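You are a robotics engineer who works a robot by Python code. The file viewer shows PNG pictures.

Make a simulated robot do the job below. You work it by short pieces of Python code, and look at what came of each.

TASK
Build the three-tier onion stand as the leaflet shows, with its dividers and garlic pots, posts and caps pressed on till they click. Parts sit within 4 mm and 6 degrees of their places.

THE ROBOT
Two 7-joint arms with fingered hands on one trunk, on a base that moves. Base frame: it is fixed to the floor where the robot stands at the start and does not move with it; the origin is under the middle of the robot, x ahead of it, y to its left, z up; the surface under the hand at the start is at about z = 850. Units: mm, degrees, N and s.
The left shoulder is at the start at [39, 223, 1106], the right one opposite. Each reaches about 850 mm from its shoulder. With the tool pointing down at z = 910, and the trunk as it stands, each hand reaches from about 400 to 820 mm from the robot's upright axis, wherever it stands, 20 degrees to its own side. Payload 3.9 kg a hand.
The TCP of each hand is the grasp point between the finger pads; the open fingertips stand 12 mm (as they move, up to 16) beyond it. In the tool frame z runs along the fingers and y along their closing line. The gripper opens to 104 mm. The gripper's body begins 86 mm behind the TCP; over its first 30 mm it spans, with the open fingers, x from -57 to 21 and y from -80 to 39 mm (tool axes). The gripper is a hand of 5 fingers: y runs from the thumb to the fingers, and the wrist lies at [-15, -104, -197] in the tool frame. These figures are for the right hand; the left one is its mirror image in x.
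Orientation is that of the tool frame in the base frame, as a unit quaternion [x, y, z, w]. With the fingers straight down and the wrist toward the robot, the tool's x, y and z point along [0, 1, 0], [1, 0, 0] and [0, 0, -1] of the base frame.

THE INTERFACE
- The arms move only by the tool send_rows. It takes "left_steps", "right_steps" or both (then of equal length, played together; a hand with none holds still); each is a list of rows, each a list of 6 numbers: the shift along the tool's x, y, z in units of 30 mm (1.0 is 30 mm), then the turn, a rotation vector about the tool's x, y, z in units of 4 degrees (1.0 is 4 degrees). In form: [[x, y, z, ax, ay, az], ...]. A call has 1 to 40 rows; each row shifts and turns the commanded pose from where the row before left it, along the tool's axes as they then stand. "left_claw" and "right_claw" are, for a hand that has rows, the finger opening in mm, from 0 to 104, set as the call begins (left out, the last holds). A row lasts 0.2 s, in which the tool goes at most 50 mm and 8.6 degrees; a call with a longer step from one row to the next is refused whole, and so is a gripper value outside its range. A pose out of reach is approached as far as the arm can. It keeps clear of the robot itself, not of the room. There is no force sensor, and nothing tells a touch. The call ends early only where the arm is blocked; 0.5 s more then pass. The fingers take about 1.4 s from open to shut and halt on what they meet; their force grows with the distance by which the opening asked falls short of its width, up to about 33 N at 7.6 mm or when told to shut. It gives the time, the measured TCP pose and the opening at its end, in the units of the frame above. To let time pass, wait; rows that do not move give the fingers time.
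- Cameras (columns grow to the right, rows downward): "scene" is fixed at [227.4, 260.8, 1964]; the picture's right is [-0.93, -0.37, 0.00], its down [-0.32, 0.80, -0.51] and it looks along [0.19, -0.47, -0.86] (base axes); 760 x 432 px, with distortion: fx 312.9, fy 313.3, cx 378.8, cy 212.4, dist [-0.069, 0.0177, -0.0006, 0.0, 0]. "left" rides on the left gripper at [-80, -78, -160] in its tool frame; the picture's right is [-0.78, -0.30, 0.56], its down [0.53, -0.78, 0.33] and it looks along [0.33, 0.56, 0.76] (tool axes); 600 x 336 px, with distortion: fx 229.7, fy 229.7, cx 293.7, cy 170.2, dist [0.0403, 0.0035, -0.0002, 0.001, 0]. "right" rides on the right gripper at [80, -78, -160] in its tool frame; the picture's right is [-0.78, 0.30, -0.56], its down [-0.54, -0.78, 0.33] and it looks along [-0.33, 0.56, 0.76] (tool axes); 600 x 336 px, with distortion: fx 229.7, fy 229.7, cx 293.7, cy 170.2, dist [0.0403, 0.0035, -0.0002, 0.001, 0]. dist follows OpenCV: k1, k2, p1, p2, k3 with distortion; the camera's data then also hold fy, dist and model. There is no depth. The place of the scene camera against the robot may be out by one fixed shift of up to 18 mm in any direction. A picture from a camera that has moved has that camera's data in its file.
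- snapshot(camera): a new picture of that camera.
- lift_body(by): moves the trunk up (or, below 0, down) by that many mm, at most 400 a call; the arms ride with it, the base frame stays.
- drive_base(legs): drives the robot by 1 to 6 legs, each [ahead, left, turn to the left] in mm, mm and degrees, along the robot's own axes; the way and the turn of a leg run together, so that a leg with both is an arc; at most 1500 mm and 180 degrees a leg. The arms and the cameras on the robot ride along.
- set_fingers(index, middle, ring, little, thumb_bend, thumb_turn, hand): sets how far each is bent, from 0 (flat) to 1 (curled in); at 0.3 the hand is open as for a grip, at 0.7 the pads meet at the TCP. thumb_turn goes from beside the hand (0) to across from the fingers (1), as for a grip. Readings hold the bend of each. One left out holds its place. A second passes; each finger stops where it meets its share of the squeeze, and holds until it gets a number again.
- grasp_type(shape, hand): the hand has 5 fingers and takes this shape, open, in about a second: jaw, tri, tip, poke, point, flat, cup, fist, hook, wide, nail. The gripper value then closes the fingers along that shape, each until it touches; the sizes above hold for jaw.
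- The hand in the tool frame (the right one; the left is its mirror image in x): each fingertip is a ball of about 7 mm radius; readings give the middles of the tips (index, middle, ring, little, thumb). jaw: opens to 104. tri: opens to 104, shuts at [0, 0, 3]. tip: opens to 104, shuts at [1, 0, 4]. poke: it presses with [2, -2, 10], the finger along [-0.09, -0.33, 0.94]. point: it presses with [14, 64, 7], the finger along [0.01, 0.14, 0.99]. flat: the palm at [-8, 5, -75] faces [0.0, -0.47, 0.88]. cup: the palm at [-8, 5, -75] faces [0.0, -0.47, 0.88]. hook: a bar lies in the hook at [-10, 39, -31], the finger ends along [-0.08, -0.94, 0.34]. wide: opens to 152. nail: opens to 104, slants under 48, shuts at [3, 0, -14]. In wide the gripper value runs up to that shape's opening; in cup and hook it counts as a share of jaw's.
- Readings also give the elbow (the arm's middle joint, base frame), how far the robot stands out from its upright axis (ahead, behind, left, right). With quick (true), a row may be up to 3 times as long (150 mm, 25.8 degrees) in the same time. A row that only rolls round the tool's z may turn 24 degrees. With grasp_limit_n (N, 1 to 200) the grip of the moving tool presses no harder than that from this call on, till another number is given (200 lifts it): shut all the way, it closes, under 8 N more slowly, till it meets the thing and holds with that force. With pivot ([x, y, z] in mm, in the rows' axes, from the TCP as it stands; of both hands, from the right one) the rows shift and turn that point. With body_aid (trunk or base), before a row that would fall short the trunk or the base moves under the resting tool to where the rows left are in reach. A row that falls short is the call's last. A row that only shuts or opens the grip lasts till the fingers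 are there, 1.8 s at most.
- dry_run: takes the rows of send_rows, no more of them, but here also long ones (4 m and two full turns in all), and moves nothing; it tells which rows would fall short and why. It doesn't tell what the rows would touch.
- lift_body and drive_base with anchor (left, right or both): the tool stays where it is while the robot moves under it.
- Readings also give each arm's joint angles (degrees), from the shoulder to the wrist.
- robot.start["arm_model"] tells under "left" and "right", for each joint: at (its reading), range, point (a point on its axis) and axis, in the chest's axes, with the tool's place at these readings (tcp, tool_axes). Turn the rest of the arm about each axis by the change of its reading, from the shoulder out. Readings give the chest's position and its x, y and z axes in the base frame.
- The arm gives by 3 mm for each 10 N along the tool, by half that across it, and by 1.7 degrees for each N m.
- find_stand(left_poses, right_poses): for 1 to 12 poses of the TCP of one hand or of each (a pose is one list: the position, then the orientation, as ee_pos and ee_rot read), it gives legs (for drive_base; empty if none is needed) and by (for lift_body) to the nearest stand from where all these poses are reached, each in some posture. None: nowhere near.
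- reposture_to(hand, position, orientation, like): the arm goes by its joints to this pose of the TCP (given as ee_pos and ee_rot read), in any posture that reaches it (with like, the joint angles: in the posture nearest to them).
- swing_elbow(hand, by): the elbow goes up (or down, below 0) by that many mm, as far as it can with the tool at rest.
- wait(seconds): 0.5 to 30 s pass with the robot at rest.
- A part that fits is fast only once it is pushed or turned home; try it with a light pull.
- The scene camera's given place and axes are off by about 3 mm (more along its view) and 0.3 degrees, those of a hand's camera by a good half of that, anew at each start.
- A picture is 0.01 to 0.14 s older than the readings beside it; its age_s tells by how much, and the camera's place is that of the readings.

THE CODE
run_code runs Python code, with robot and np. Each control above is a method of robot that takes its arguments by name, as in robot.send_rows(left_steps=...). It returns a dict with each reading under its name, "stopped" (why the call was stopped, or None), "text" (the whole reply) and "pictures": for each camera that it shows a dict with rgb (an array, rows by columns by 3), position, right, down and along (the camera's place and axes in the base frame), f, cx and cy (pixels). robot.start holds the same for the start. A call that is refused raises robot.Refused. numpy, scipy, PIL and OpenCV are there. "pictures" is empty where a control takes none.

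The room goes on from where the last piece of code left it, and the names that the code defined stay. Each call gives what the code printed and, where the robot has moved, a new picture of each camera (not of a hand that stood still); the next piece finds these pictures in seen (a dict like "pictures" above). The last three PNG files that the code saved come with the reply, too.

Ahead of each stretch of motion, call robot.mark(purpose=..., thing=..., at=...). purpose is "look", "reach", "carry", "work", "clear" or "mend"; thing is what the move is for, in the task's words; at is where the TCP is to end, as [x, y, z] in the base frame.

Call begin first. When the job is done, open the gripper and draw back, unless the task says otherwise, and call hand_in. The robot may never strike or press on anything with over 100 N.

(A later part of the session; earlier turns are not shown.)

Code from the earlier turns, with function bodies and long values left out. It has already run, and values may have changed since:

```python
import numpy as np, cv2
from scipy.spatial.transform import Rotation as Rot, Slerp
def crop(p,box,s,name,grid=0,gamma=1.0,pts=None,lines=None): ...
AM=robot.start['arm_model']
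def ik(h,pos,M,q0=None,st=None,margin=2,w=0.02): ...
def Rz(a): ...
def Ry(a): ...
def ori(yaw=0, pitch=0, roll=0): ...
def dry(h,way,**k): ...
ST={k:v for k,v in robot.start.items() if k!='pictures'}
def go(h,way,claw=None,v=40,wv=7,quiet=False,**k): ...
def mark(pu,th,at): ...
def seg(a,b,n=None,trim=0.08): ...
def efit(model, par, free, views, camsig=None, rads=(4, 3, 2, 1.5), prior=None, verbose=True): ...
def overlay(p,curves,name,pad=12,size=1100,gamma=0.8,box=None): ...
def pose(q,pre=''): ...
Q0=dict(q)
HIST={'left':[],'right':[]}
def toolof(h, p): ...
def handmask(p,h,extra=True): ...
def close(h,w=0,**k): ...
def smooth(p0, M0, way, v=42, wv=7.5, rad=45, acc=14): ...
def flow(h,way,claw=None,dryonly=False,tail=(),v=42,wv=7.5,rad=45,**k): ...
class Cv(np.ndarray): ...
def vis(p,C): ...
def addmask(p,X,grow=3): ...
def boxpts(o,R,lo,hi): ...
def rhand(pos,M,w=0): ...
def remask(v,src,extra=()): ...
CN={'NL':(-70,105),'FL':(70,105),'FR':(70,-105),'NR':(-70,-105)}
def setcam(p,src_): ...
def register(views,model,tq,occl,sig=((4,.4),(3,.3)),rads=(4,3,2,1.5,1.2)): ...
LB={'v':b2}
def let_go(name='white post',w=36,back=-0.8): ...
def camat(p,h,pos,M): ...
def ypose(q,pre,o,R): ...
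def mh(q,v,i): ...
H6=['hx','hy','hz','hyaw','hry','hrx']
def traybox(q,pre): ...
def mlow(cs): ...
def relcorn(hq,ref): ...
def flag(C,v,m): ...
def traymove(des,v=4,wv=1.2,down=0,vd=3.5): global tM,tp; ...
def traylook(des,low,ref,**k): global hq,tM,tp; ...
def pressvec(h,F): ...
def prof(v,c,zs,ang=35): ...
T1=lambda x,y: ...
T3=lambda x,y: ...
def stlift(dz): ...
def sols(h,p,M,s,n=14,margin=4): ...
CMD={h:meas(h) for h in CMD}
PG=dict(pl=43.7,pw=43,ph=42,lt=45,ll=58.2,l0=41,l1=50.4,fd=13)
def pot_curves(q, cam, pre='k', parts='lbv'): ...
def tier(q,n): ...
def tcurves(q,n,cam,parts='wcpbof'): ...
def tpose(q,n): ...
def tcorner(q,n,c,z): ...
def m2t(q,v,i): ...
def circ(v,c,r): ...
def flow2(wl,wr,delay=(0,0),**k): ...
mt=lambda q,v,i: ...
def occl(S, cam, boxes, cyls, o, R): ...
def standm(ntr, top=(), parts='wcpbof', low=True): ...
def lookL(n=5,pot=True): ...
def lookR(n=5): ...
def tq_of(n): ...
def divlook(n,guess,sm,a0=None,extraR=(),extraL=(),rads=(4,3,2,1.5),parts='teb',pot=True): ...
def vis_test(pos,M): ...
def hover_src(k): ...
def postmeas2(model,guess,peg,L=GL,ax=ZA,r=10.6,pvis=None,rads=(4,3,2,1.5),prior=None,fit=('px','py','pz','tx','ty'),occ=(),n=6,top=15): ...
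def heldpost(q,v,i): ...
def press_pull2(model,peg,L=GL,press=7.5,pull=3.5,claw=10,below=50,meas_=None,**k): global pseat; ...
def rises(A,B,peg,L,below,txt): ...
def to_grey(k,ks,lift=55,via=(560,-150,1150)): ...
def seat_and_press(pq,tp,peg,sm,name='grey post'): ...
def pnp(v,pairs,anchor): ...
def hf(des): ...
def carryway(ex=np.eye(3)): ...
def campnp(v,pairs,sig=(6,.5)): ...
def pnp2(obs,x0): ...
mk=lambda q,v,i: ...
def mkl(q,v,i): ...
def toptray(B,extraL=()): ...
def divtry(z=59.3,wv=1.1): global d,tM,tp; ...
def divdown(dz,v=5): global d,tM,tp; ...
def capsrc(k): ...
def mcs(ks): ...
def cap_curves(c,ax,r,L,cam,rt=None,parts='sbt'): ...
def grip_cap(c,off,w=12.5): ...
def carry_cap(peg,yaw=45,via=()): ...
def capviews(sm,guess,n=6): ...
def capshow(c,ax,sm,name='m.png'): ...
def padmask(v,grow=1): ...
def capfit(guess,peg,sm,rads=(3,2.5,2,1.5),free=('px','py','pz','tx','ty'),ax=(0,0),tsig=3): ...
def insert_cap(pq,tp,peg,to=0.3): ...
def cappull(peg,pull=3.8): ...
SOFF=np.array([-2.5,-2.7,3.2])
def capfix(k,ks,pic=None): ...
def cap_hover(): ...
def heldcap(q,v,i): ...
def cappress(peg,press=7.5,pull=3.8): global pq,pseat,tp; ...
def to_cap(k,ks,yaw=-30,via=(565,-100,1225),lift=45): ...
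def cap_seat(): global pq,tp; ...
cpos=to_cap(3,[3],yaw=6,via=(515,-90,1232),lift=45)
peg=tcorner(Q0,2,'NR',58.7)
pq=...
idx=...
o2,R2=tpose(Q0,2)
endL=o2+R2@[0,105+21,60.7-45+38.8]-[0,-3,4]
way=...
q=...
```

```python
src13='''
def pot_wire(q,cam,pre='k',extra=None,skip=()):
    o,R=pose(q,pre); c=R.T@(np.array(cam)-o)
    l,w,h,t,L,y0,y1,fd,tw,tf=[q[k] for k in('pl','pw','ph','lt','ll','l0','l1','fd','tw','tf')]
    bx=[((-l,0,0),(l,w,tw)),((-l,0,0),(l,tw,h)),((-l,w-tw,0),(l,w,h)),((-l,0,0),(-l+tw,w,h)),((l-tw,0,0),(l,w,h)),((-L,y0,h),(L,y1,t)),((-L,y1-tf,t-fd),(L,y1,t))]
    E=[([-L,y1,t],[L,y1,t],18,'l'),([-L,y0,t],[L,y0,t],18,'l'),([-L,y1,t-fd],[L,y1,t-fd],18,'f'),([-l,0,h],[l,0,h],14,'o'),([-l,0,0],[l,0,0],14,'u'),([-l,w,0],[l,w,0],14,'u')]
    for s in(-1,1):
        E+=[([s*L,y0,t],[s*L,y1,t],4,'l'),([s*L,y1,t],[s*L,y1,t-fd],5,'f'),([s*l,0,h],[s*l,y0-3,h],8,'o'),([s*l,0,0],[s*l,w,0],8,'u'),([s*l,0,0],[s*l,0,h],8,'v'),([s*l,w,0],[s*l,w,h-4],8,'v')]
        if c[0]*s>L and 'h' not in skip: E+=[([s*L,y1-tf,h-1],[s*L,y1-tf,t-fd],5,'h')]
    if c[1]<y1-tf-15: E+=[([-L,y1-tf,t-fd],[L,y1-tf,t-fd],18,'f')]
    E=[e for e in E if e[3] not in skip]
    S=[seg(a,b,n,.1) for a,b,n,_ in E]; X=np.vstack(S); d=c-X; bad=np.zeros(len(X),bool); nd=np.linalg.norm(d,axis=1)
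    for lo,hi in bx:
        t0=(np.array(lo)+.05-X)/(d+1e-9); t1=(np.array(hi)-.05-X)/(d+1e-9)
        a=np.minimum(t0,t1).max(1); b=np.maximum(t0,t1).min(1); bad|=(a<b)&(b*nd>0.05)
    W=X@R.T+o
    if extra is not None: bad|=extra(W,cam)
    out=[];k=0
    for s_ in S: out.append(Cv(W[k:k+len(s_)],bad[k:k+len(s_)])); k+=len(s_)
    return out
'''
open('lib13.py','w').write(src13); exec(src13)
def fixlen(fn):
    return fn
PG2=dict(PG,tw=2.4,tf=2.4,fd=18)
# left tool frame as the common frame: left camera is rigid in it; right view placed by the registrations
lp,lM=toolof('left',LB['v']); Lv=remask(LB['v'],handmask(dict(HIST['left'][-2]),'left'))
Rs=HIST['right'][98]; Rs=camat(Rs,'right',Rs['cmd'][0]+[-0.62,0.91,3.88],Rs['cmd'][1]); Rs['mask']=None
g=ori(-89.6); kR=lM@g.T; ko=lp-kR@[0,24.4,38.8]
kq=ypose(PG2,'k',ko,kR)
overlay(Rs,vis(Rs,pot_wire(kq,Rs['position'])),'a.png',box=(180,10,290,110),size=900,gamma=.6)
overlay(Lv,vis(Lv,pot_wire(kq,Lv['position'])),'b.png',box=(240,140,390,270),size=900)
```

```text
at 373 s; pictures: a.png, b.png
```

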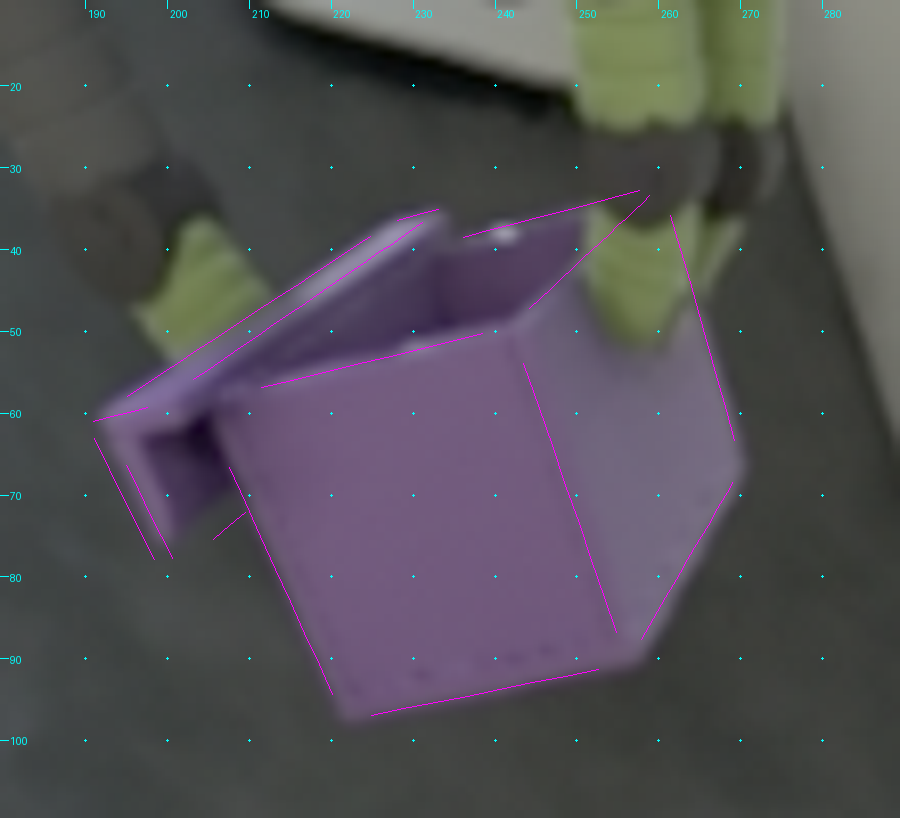

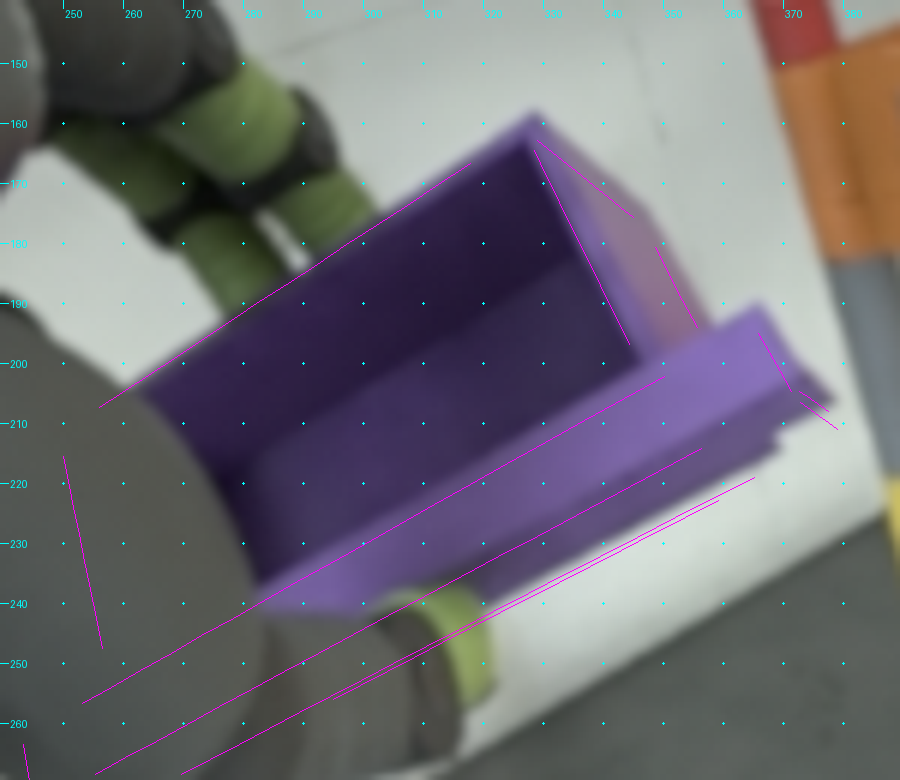

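```python
def regR(i,off,smod):
    p=handmask(dict(HIST['right'][i]),'right'); p=camat(p,'right',p['cmd'][0]+off,p['cmd'][1])
    _,(v,)=efit(smod,Q0,[],[p],[(3,.4)],rads=(3,2,1.5,1.2)); return v
sm3=standm(3,['FL'])
R93=regR(93,[-2.2,2,5.6],sm3); R103=regR(103,[-1.5,.8,5.4],sm3); R98=regR(98,[-.6,.9,3.9],sm3)
R98m=padmask(R98,2); Lvm=dict(Lv); Lvm['mask']=Lv['mask']|padmask(Lv,2)['mask']
def intray(W,cam,n=2):
    o,R=tpose(Q0,n)
    return occl(W,cam,[((-72,-107,0),(-68.3,107,58.4)),((68.3,-107,0),(72,107,58.4)),((-72,103.3,0),(72,107,58.4)),((-72,-107,0),(72,-103.3,58.4)),((-68,-1.8,7),(68,1.8,57.5)),((-72,-107,3),(72,107,6.5))],[(*CN[c],10.6,3,83) for c in CN],o,R)
def mj(q,v,i):
    if i<2: return pot_wire(q,v['position'])
    return pot_wire(ypose(q,'k',o2+R2@[q['ux'],q['uy'],q['uz']],R2@Rz(q['ua'])),v['position'],extra=intray,skip='u')
K6=['kx','ky','kz','kyaw','kry','krx']
q0=dict(kq,ux=.5,uy=16.1,uz=7.5,ua=0,fd=16)
q1,vs=efit(mj,q0,K6+['ux','uy','ua'],[Lvm,R98m,R93,R103],[None,(2,.2),None,None],rads=(4,3,2))
q2,vs=efit(mj,q1,K6+['ux','uy','uz','ua','pl','pw','ph','lt','ll','l0','l1','fd','tf'],vs,[None,(2,.2),None,None],rads=(2.5,2,1.5,1.2),prior={'uz':(7.5,.4),'tf':(2.4,.4)})
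overlay(vs[0],vis(vs[0],mj(q2,vs[0],0)),'a.png',box=(240,140,390,270),size=900)
overlay(vs[1],vis(vs[1],mj(q2,vs[1],1)),'b.png',box=(180,10,290,110),size=900,gamma=.6)
overlay(vs[2],vis(vs[2],mj(q2,vs[2],2)),'c.png',size=1100,gamma=.6)
```

```text
med res [(0.17, 212)] cam [[0.43, 1.98, 0.31, -0.46, 0.17, -0.37]]

  med res [(0.2, 461)] cam [[-0.25, 0.68, -0.26, -0.18, -0.1, -0.13]]

  med res [(0.17, 233)] cam [[-0.53, 2.24, -0.36, -0.54, -0.17, -0.38]]
kx=478.11(1.06) ky=416.07(0.87) kz=1167.23(0.55) kyaw=50.08(0.18) kry=18.73(0.19) krx=-52.50(0.20) ux=0.16(0.13) uy=15.97(0.07) ua=0.12(0.14)
  med res [(0.34, 73), (0.24, 97), (0.34, 75), (0.46, 96)] cam [[-1.14, 2.09, 0.52, 0.21, 0.11, 0.14]]
kx=481.45(1.18) ky=414.72(0.94) kz=1165.26(0.57) kyaw=50.95(0.22) kry=18.94(0.19) krx=-50.45(0.42) ux=0.01(0.12) uy=16.12(0.18) uz=7.65(0.30) ua=0.01(0.12) pl=45.15(0.10) pw=43.39(0.26) ph=41.39(0.30) lt=43.49(0.31) ll=58.34(0.13) l0=41.58(0.22) l1=51.88(0.23) fd=18.46(0.69) tf=1.67(0.28)
  med res [(0.28, 68), (0.16, 98), (0.12, 82), (0.19, 88)] cam [[2.54, -3.14, -0.95, 0.09, -0.01, 0.11]]
at 373 s; pictures: a.png, b.png, c.png
```

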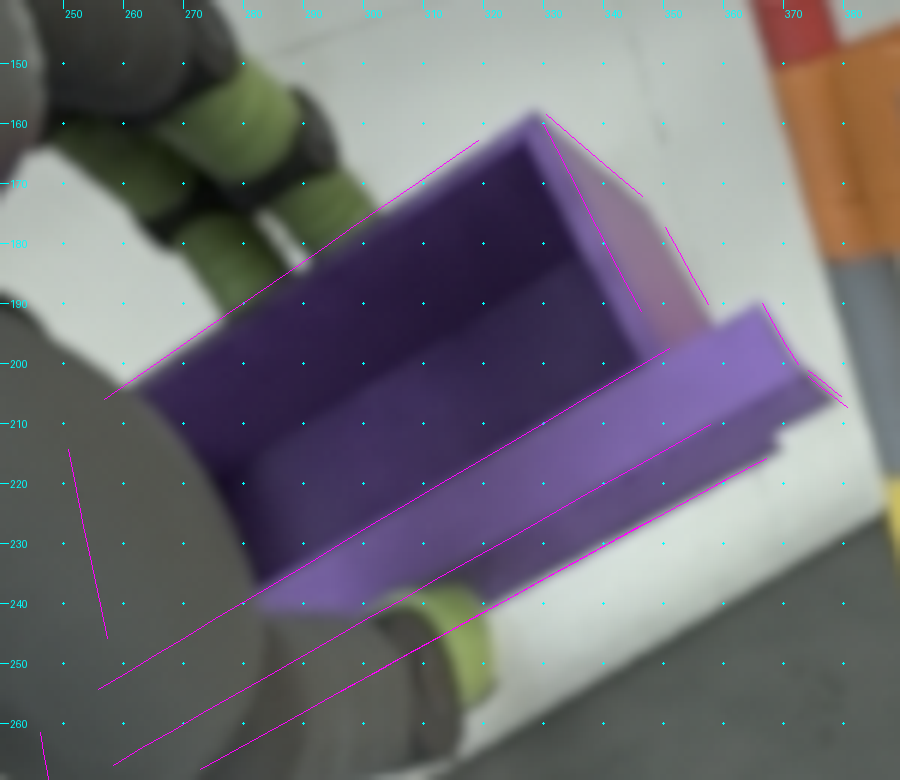

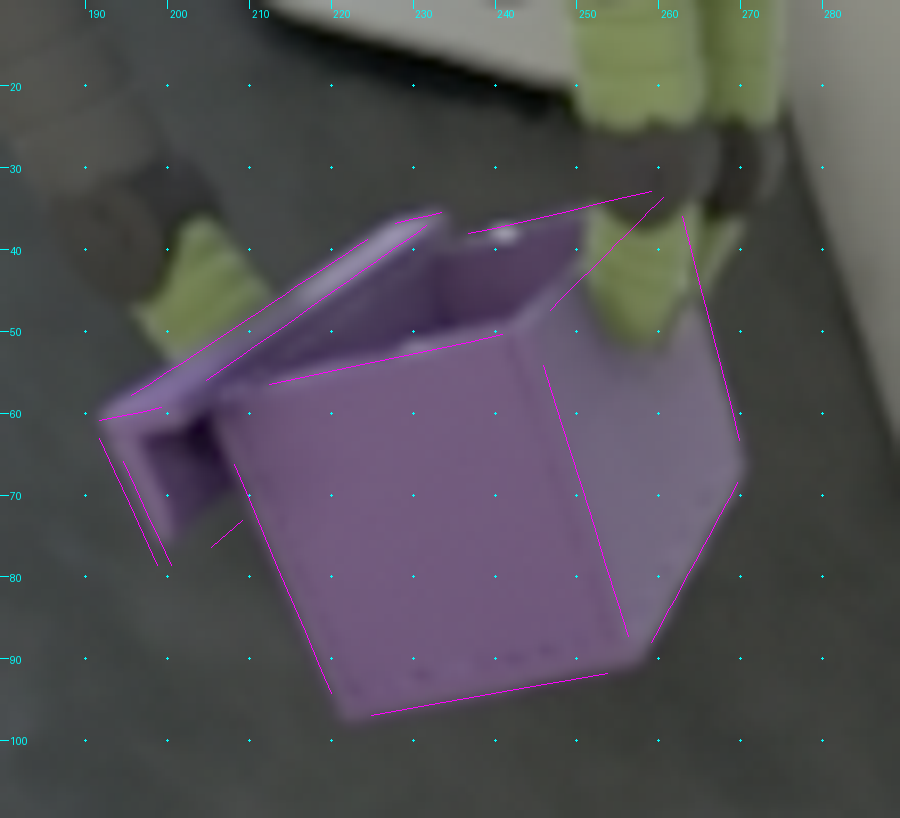

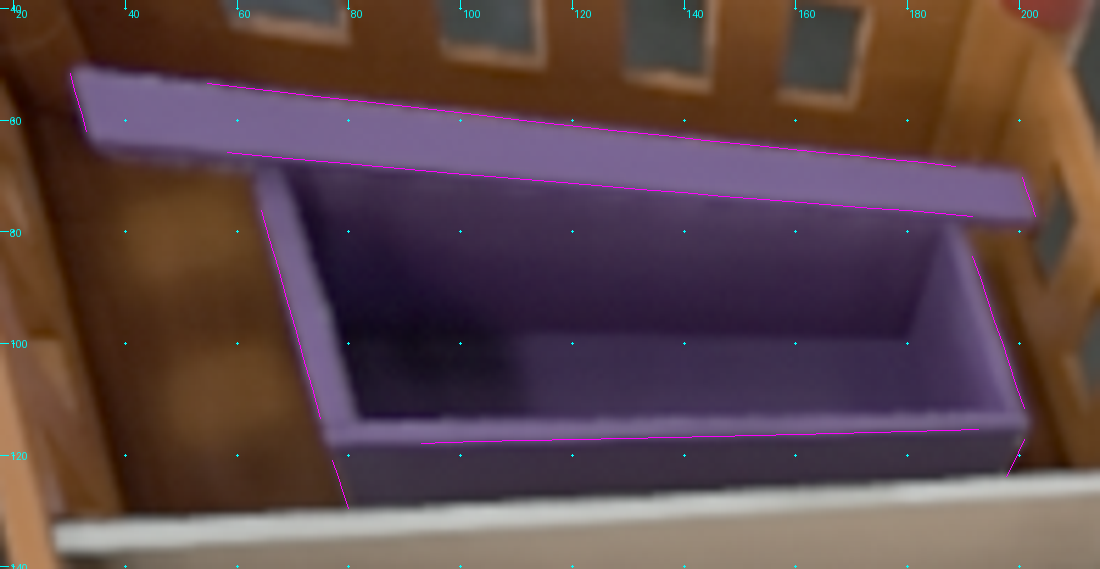

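```python
q3,vs3=efit(mj,dict(q2,fd=14,tf=2.5,pw=43.8,l1=51.5,lt=44.2,ph=41.7),K6+['ux','uy','uz','ua','pl','pw','ph','lt','ll','l0','l1','fd','tf'],vs,[None,(2,.2),None,None],rads=(1.5,1.2,1.0),prior={'uz':(7.5,.3),'tf':(2.5,.3),'fd':(14,1)})
overlay(vs3[0],vis(vs3[0],mj(q3,vs3[0],0)),'a.png',box=(300,145,390,250),size=900)
overlay(vs3[1],vis(vs3[1],mj(q3,vs3[1],1)),'b.png',box=(185,25,275,105),size=1100,gamma=.55)
ko,kR=pose(q3,'k'); lp,lM=toolof('left',vs3[0]); print('TCP in pot',kR.T@(lp-ko),Rot.from_matrix(kR.T@lM@ori(-90).T).as_rotvec(degrees=True)); print((lp+np.array(ST['left_fingertips'])@lM.T-ko)@kR)
```

```text
kx=483.82(0.93) ky=413.77(0.71) kz=1164.54(0.42) kyaw=51.41(0.19) kry=18.71(0.18) krx=-51.06(0.41) ux=0.05(0.11) uy=16.26(0.17) uz=7.56(0.25) ua=0.07(0.11) pl=45.20(0.10) pw=43.80(0.27) ph=41.20(0.28) lt=43.95(0.28) ll=58.28(0.12) l0=41.20(0.20) l1=51.44(0.21) fd=14.06(0.41) tf=2.66(0.23)
  med res [(0.22, 70), (0.22, 102), (0.11, 83), (0.17, 92)] cam [[1.28, -3.32, -0.25, 0.04, -0.13, 0.21]]
TCP in pot [ 0.82 27.84 41.9 ] [-0.71  0.02 -0.77]
[[ -8.9   -2.89  37.78]
 [  8.12  -2.11  38.37]
 [ 25.61  33.01 107.33]
 [ 37.13  34.31 111.41]
 [  0.82  58.31  38.63]]
at 373 s; pictures: a.png, b.png
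```

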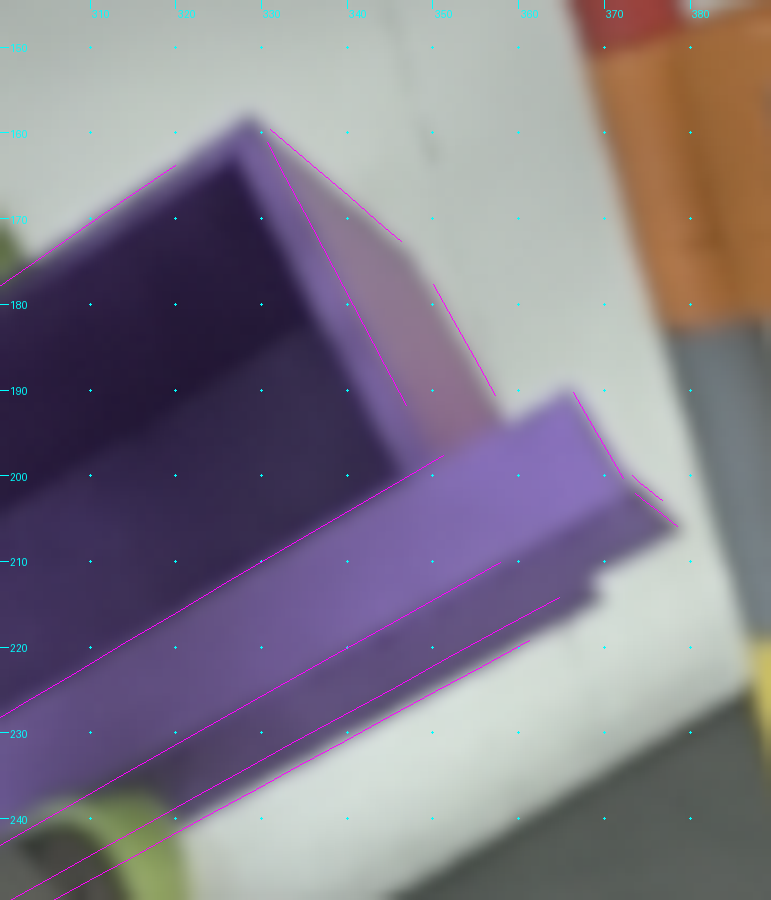

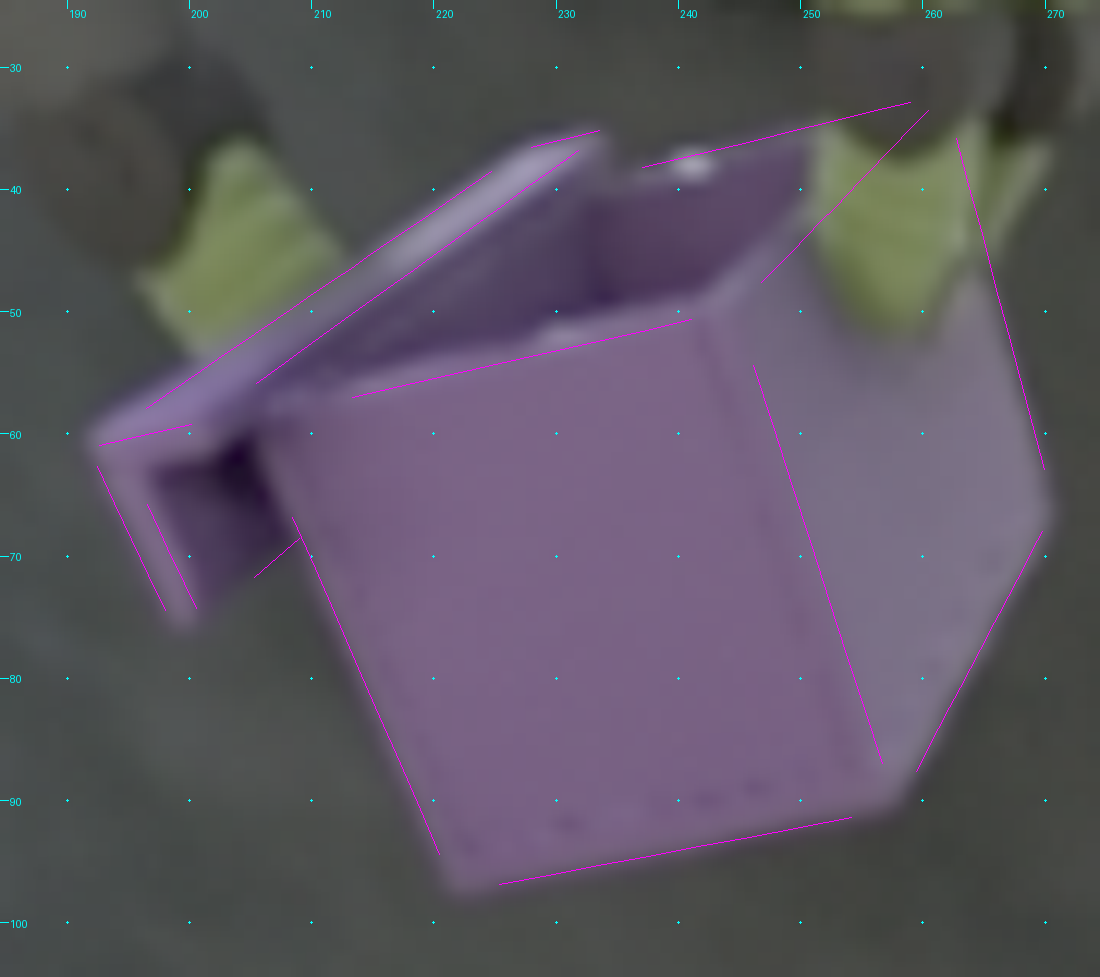

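```python
PG3={k:q3[k] for k in('pl','pw','ph','lt','ll','l0','l1','fd','tw','tf')}; PG3['pl']=45.0
LPOT=(lM.T@(ko-lp),lM.T@kR)
sm=standm(3,list(CN)); VOFF=np.array([-1.1,1.7,5.1])
MP=ori(90.54,3); gP=o2+R2@[0,62.6+1.3,45.3]
hovP=gP+[0,-3.5,34]-VOFF
let_go('red cap',w=32,back=-0.8)
p,M=CMD['right']
way=[(p+[0,0,42],None),(hovP+[-10,-35,38],ori(82,3)),(hovP,MP)]
n,t=flow('right',way,dryonly=True); print(n,t[:60])
if t.startswith('every'):
    mark('reach','garlic pot',hovP)
    W=[(a,b,50) for a,b in smooth(p,M,way,rad=30)]
    go('right',W[:4]+W[4:],wv=8.5)
    Ra=lookR(6); La=lookL(6)
    tp=CMD['right'][0]+VOFF; a0=camat(Ra,'right',tp,MP); b0=setcam(La,LB['v'])
    potbox=boxpts(o2+R2@[0,16.2,7.5],R2,(-59,0,0),(59,52,45))
    a2,b2=register([a0,b0],sm,Q0,[[potbox],rhand(tp,MP,16)]); LB['v']=b2; LB['r']=a2
    tp,tM=toolof('right',a2); print(tp-CMD['right'][0],ST['right_fingertips'])
    mu=lambda q,v,i: pot_wire(ypose(q,'k',o2+R2@[q['ux'],q['uy'],7.55],R2@Rz(q['ua'])),v['position'],extra=intray,skip='u')
    qu,_=efit(mu,dict(PG3,ux=0,uy=16.25,ua=0),['ux','uy','ua'],[a2],rads=(3,2,1.5))
    overlay(a2,vis(a2,mu(qu,a2,0)+sm(Q0,a2,0)),'a.png',box=(170,110,350,300),size=1000)
    overlay(b2,vis(b2,sm(Q0,b2,1)),'b.png',box=(350,20,600,200),size=1100)
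```

```text
open 31.2
10 every row is in reach
right fingertips at the last pose, as 
right pos [ 500.1  197.5 1185.6] err [-2.42 -0.17 -0.1 ] rot err [-0.25  0.21  0.04] w 31.2 q [105, 35, -85, 83, 108, -65, -12]
t 378.3 stopped: None

  med res [(0.21, 131), (0.28, 626)] cam [[-0.6, 3.25, 0.95, -0.8, -0.05, -0.53], [1.15, 1.03, -0.36, -0.06, 0.05, -0.08]]
[-0.78  2.02  4.93] [[9.0, 22.9, 3.7], [-9.1, 23.1, 4.4], [-24.9, -6.8, -54.9], [-36.8, -8.3, -61.9], [1.1, -24.2, 3.2]]
ux=-0.13(0.12) uy=16.54(0.07) ua=0.00(0.15)
  med res [(0.21, 86)] cam []
at 378 s; pictures: scene, right, a.png, b.png
```

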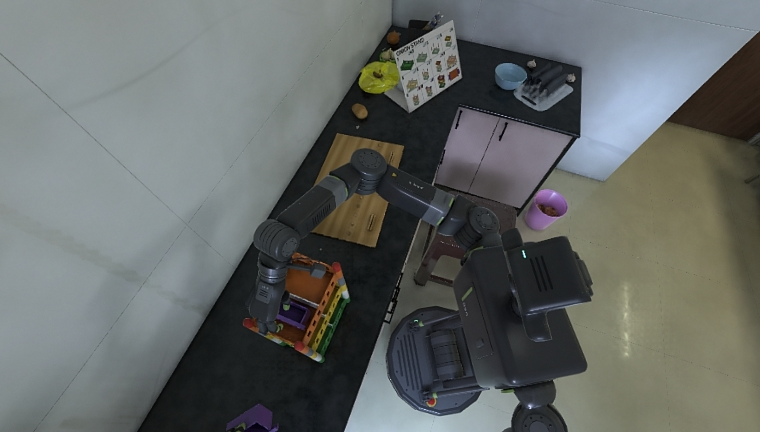

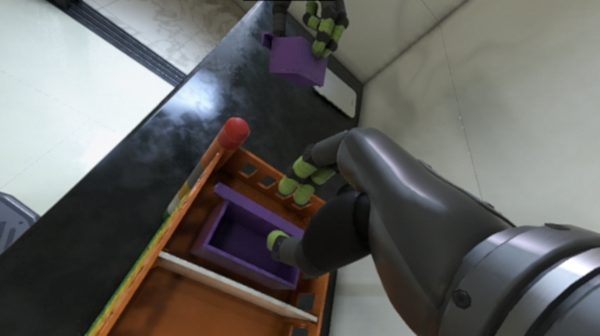

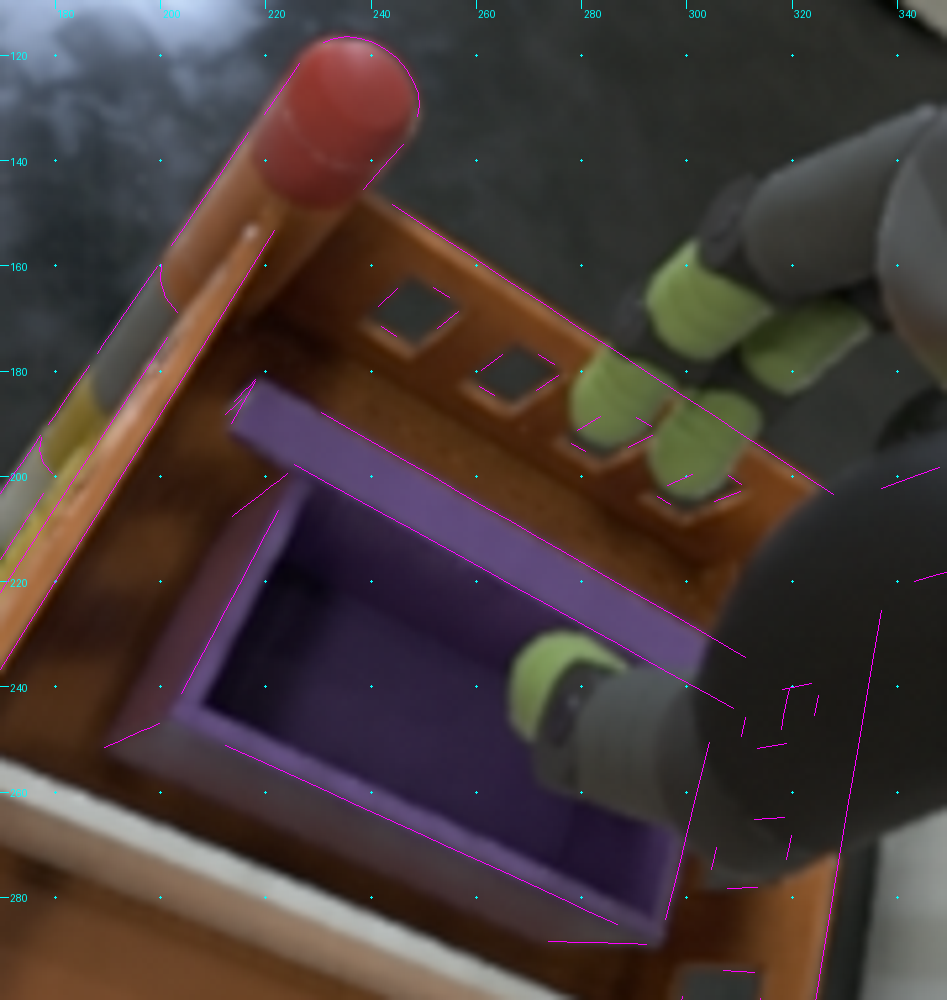

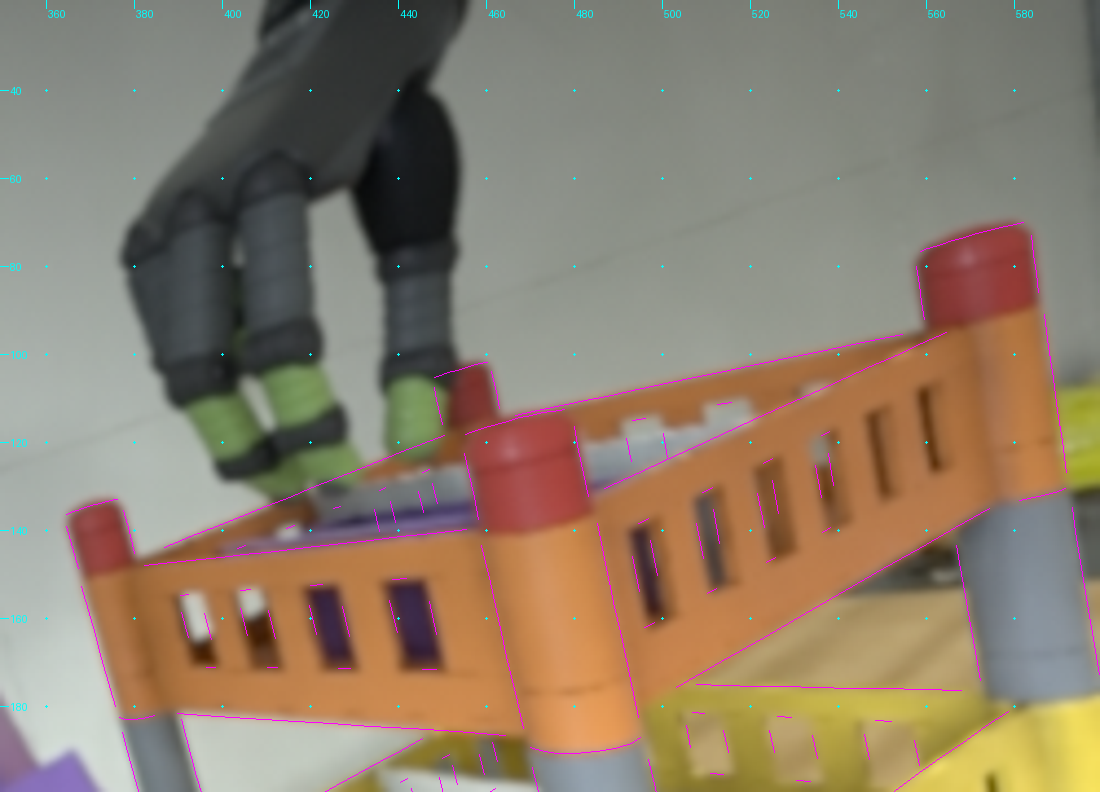

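```python
off=tp-CMD['right'][0]
gP=o2+R2@[qu['ux'],qu['uy']+46.3+1.2,45.3]-off; p=CMD['right'][0]
mark('reach','garlic pot',gP)
go('right',[(p-[0,0,4],None),(gP+[0,-3.3,20],None,10),(gP+[0,-3.3,5],None,8),(gP+[0,-3.3,0],None)],claw=20); print(ST['right_fingertips'])
Ra=lookR(5); a0=camat(Ra,'right',CMD['right'][0]+off,tM)
a2,=register([a0],sm,Q0,[[potbox]],sig=((3,.3),)); tp,tM=toolof('right',a2); print(tp-CMD['right'][0])
qu,_=efit(mu,qu,['ux','uy','ua'],[a2],rads=(3,2,1.5))
print('tips in tray',((tp+np.array(ST['right_fingertips'])@tM.T-o2)@R2)[[0,1,4]])
overlay(a2,vis(a2,mu(qu,a2,0)),'a.png',box=(190,120,350,290),size=1000)
```

```text
right pos [ 500.9  196.8 1153.4] err [-1.17 -0.89  1.53] rot err [-0.25  0.22 -0.08] w 20.3 q [102, 37, -87, 86, 107, -61, -12]
t 379.8 stopped: None
[[9.0, 16.8, 4.2], [-8.8, 17.5, 3.4], [-24.9, -6.8, -54.9], [-36.8, -8.3, -61.9], [-0.1, -18.9, 2.5]]

  med res [(0.19, 129)] cam [[-0.46, -1.17, 0.28, 0.05, -0.02, -0.11]]
[-1.02  0.85  5.31]
ux=-0.17(0.12) uy=15.71(0.08) ua=-0.21(0.15)
  med res [(0.23, 74)] cam []
tips in tray [[-9.21 76.62 42.13]
 [ 8.59 77.09 42.98]
 [-0.51 40.78 42.44]]
at 380 s; pictures: scene, right, a.png
```

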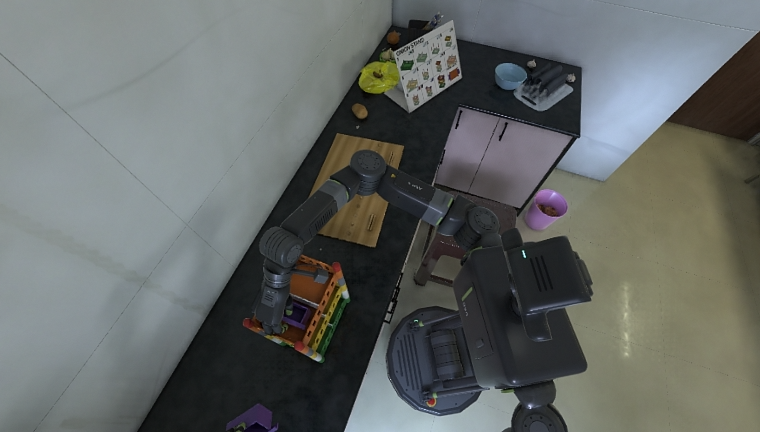

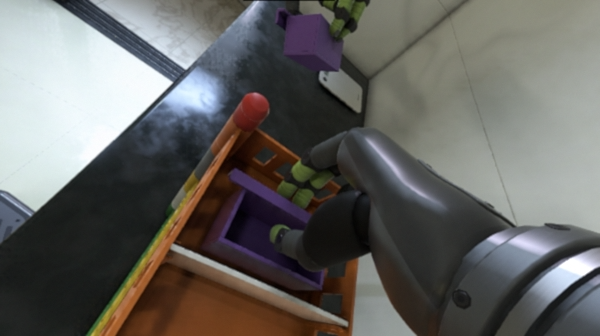

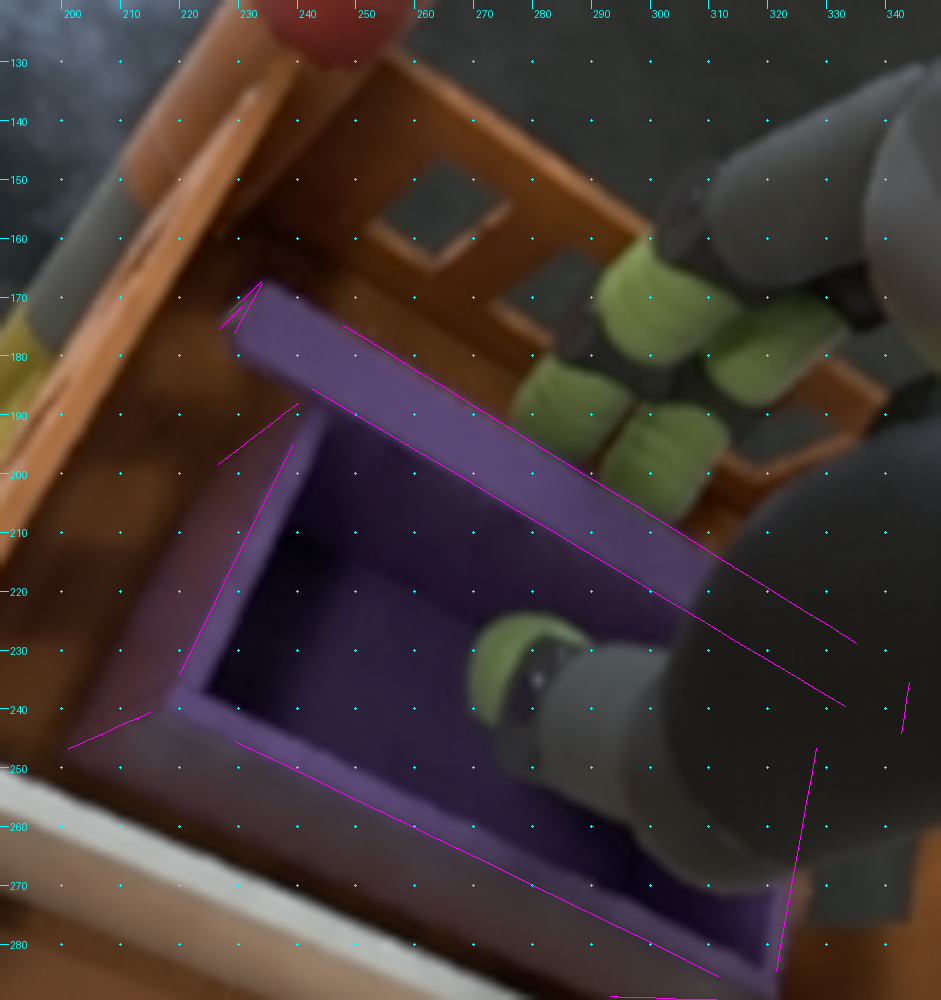

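```python
off=tp-CMD['right'][0]; p,M=CMD['right']
go('right',[(p+[0,3.3,0],None,1.7)]+[(p+[0,3.3,0],None)]*2,claw=5.7); print(ST['right_fingertips'])
if ST['right_grip_width']>11: close('right',5.7)
p=CMD['right'][0]; o2h,R2h=o2,R2
HR=lambda z,dy=0:(o2+R2@[0,-151.45+dy,16.9+z],R2)
k0=o2+R2@[qu['ux'],qu['uy'],7.55]
tgt=p+HR(46,-2)[0]-k0
way=[(p+[0,0,68],None),(tgt+[0,0,14],None),(tgt,None)]
n,t=flow('right',way,dryonly=True,v=30,rad=14); print(n,t[:50]); print(dry('right',way+[(tgt-[0,0,50],None)])[:50])
if t.startswith('every'):
    mark('carry','garlic pot',tgt)
    flow('right',way,v=30,rad=14); print(ST['right_fingertips'])
    tp=CMD['right'][0]+off
    Ra=lookR(6); La=lookL(6); a0=camat(Ra,'right',tp,tM); b0=setcam(La,LB['v'])
    kq=ypose(PG3,'k',*HR(46,-2))
    mp=lambda q,v,i: pot_wire(q,v['position'],extra=intray)
    overlay(a0,vis(a0,mp(kq,a0,0)+sm(Q0,a0,0)),'a.png',box=(60,20,360,310),size=1000)
    overlay(b0,vis(b0,mp(kq,b0,1)+sm(Q0,b0,1)),'b.png',box=(420,20,600,150),size=1100)
```

```text
right pos [ 500.8  199.4 1152.6] err [-1.27 -1.59  0.73] rot err [-0.25  0.22 -0.08] w 8.8 q [102, 36, -87, 85, 106, -61, -11]
t 381.1 stopped: None
[[7.5, 10.2, 3.1], [-8.9, 9.9, 2.9], [-25.4, -7.5, -59.8], [-36.1, -8.3, -65.0], [-0.1, -9.7, 2.4]]
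10 every row is in reach
right fingertips at the last
every row is in reach
right fingertips at the last
right pos [ 503.1   30.7 1208.3] err [-0.74 -1.15  1.08] rot err [-0.25  0.22 -0.08] w 8.1 q [107, 61, -81, 98, 115, -74, -19]
t 383.8 stopped: None
[[8.5, 10.5, 2.6], [-8.9, 9.9, 2.9], [-25.1, -3.9, -65.8], [-37.4, -6.0, -70.4], [-0.2, -10.1, 2.3]]
at 384 s; pictures: scene, right, a.png, b.png
```

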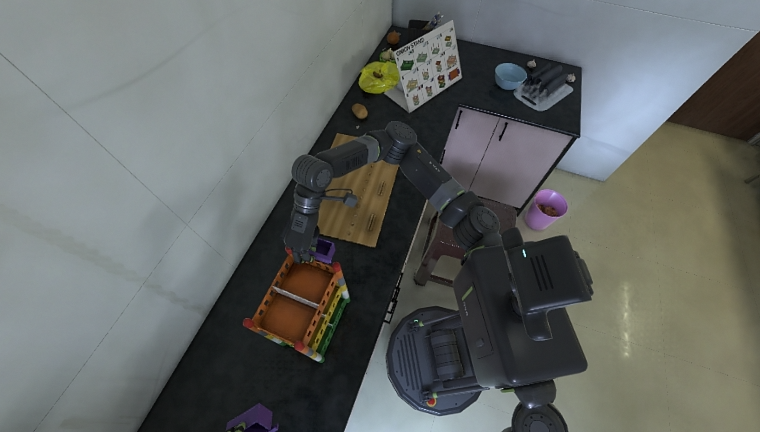

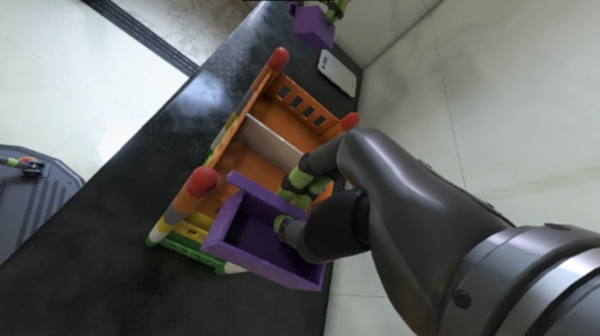

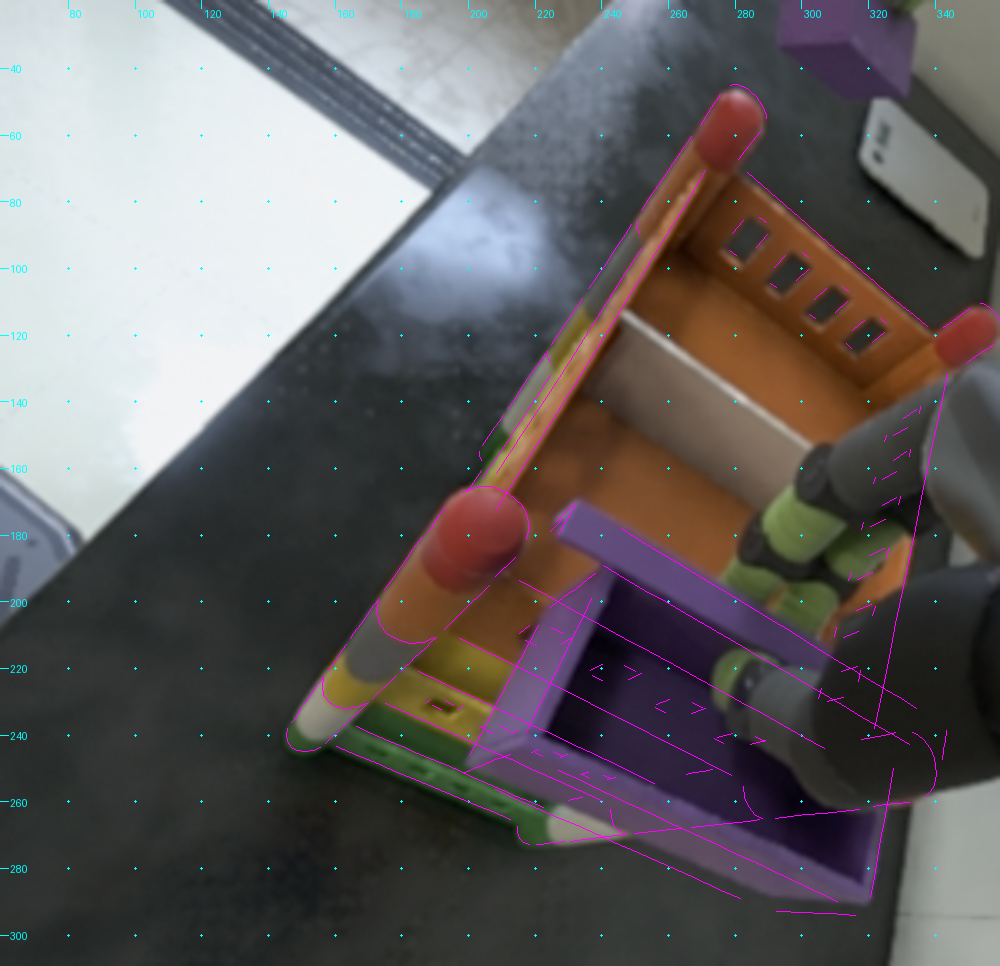

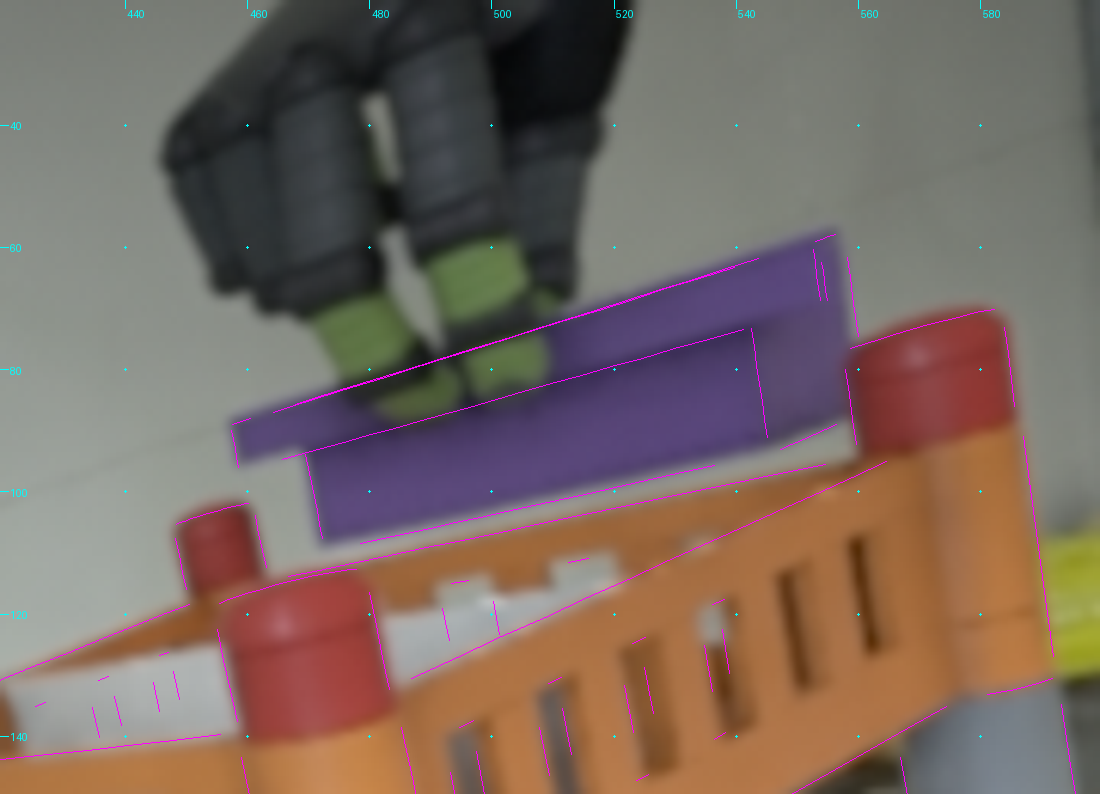

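```python
def potpts(o,R): return np.vstack([boxpts(o,R,(-47,-2,-2),(47,46,46)),boxpts(o,R,(-60,39,28),(60,53,46))])
def potmask(v,o,R):
    return addmask(addmask(v,boxpts(o,R,(-47,-2,-2),(47,46,46)),2),boxpts(o,R,(-60,39,28),(60,53,46)),2)
def potrel(kq,side):
    # hook centre line ends, at the flange's lower edge and at the lip's underside, in the tray frame (Y from the wall's middle, outward +)
    o,R=pose(kq,'k'); X=(np.array([(s*58.3,46.3,z) for z in(30,41.3) for s in(-1,1)])@R.T+o-o2h)@R2h
    X[:,1]=side*X[:,1]-105.15; X[:,2]-=58.2; return X
def potlookR(guess,rads=(3,2.5,2,1.5),pics=None):
    global kq,tp,tM
    Ra,La=pics or (lookR(6),lookL(6)); a0=camat(Ra,'right',tp,tM); b0=setcam(La,LB['v'])
    a=potmask(a0,*guess); b=potmask(b0,*guess)
    for X in rhand(tp,tM,4): b=addmask(b,X)
    _,(a2,b2)=efit(sm,Q0,[],[a,b],[(4,.4),(3,.3)],rads=(4,3,2,1.5,1.2))
    h,_=efit(mh,ypose(Q0,'h',o2,R2),H6,[a2,b2],rads=(2,1.5,1.2))
    a2=remask(a2,Ra); b2=remask(b2,La); LB['v']=b2; LB['r']=a2; tp,tM=toolof('right',a2)
    b3=addmask(b2,rhand(tp,tM,4)[0],1)
    kq,_=efit(mp,ypose(PG3,'k',*guess),K6,[a2,b3],rads=rads)
    print('vis-cmd',tp-CMD['right'][0]); print(potrel(kq,-1))
    overlay(a2,vis(a2,mp(kq,a2,0)+sm(Q0,a2,0)),'a.png',box=(170,140,340,305),size=1000)
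    overlay(b3,vis(b3,mp(kq,b3,1)+sm(Q0,b3,1)),'b.png',box=(435,45,600,150),size=1100)
    return h
ht=potlookR(HR(46,-2),pics=(Ra,La))
```

```text
med res [(0.23, 319), (0.3, 640)] cam [[0.18, -1.43, 0.36, 0.31, 0.03, 0.15], [0.87, -0.74, 0.36, 0.06, 0.05, -0.04]]
hx=502.23(0.09) hy=138.78(0.14) hz=1111.55(0.11) hyaw=0.65(0.04) hry=-0.10(0.09) hrx=-0.04(0.06)
  med res [(0.3, 118), (0.34, 196)] cam []
kx=503.68(0.11) ky=-11.82(0.12) kz=1174.32(0.20) kyaw=1.58(0.11) kry=0.03(0.16) krx=1.63(0.23)
  med res [(0.2, 92), (0.14, 57)] cam []
vis-cmd [-1.13  0.47  6.08]
[[-58.86   1.29  35.96]
 [ 57.72  -0.82  35.9 ]
 [-58.85   1.61  47.26]
 [ 57.73  -0.5   47.19]]
at 384 s; pictures: a.png, b.png
```

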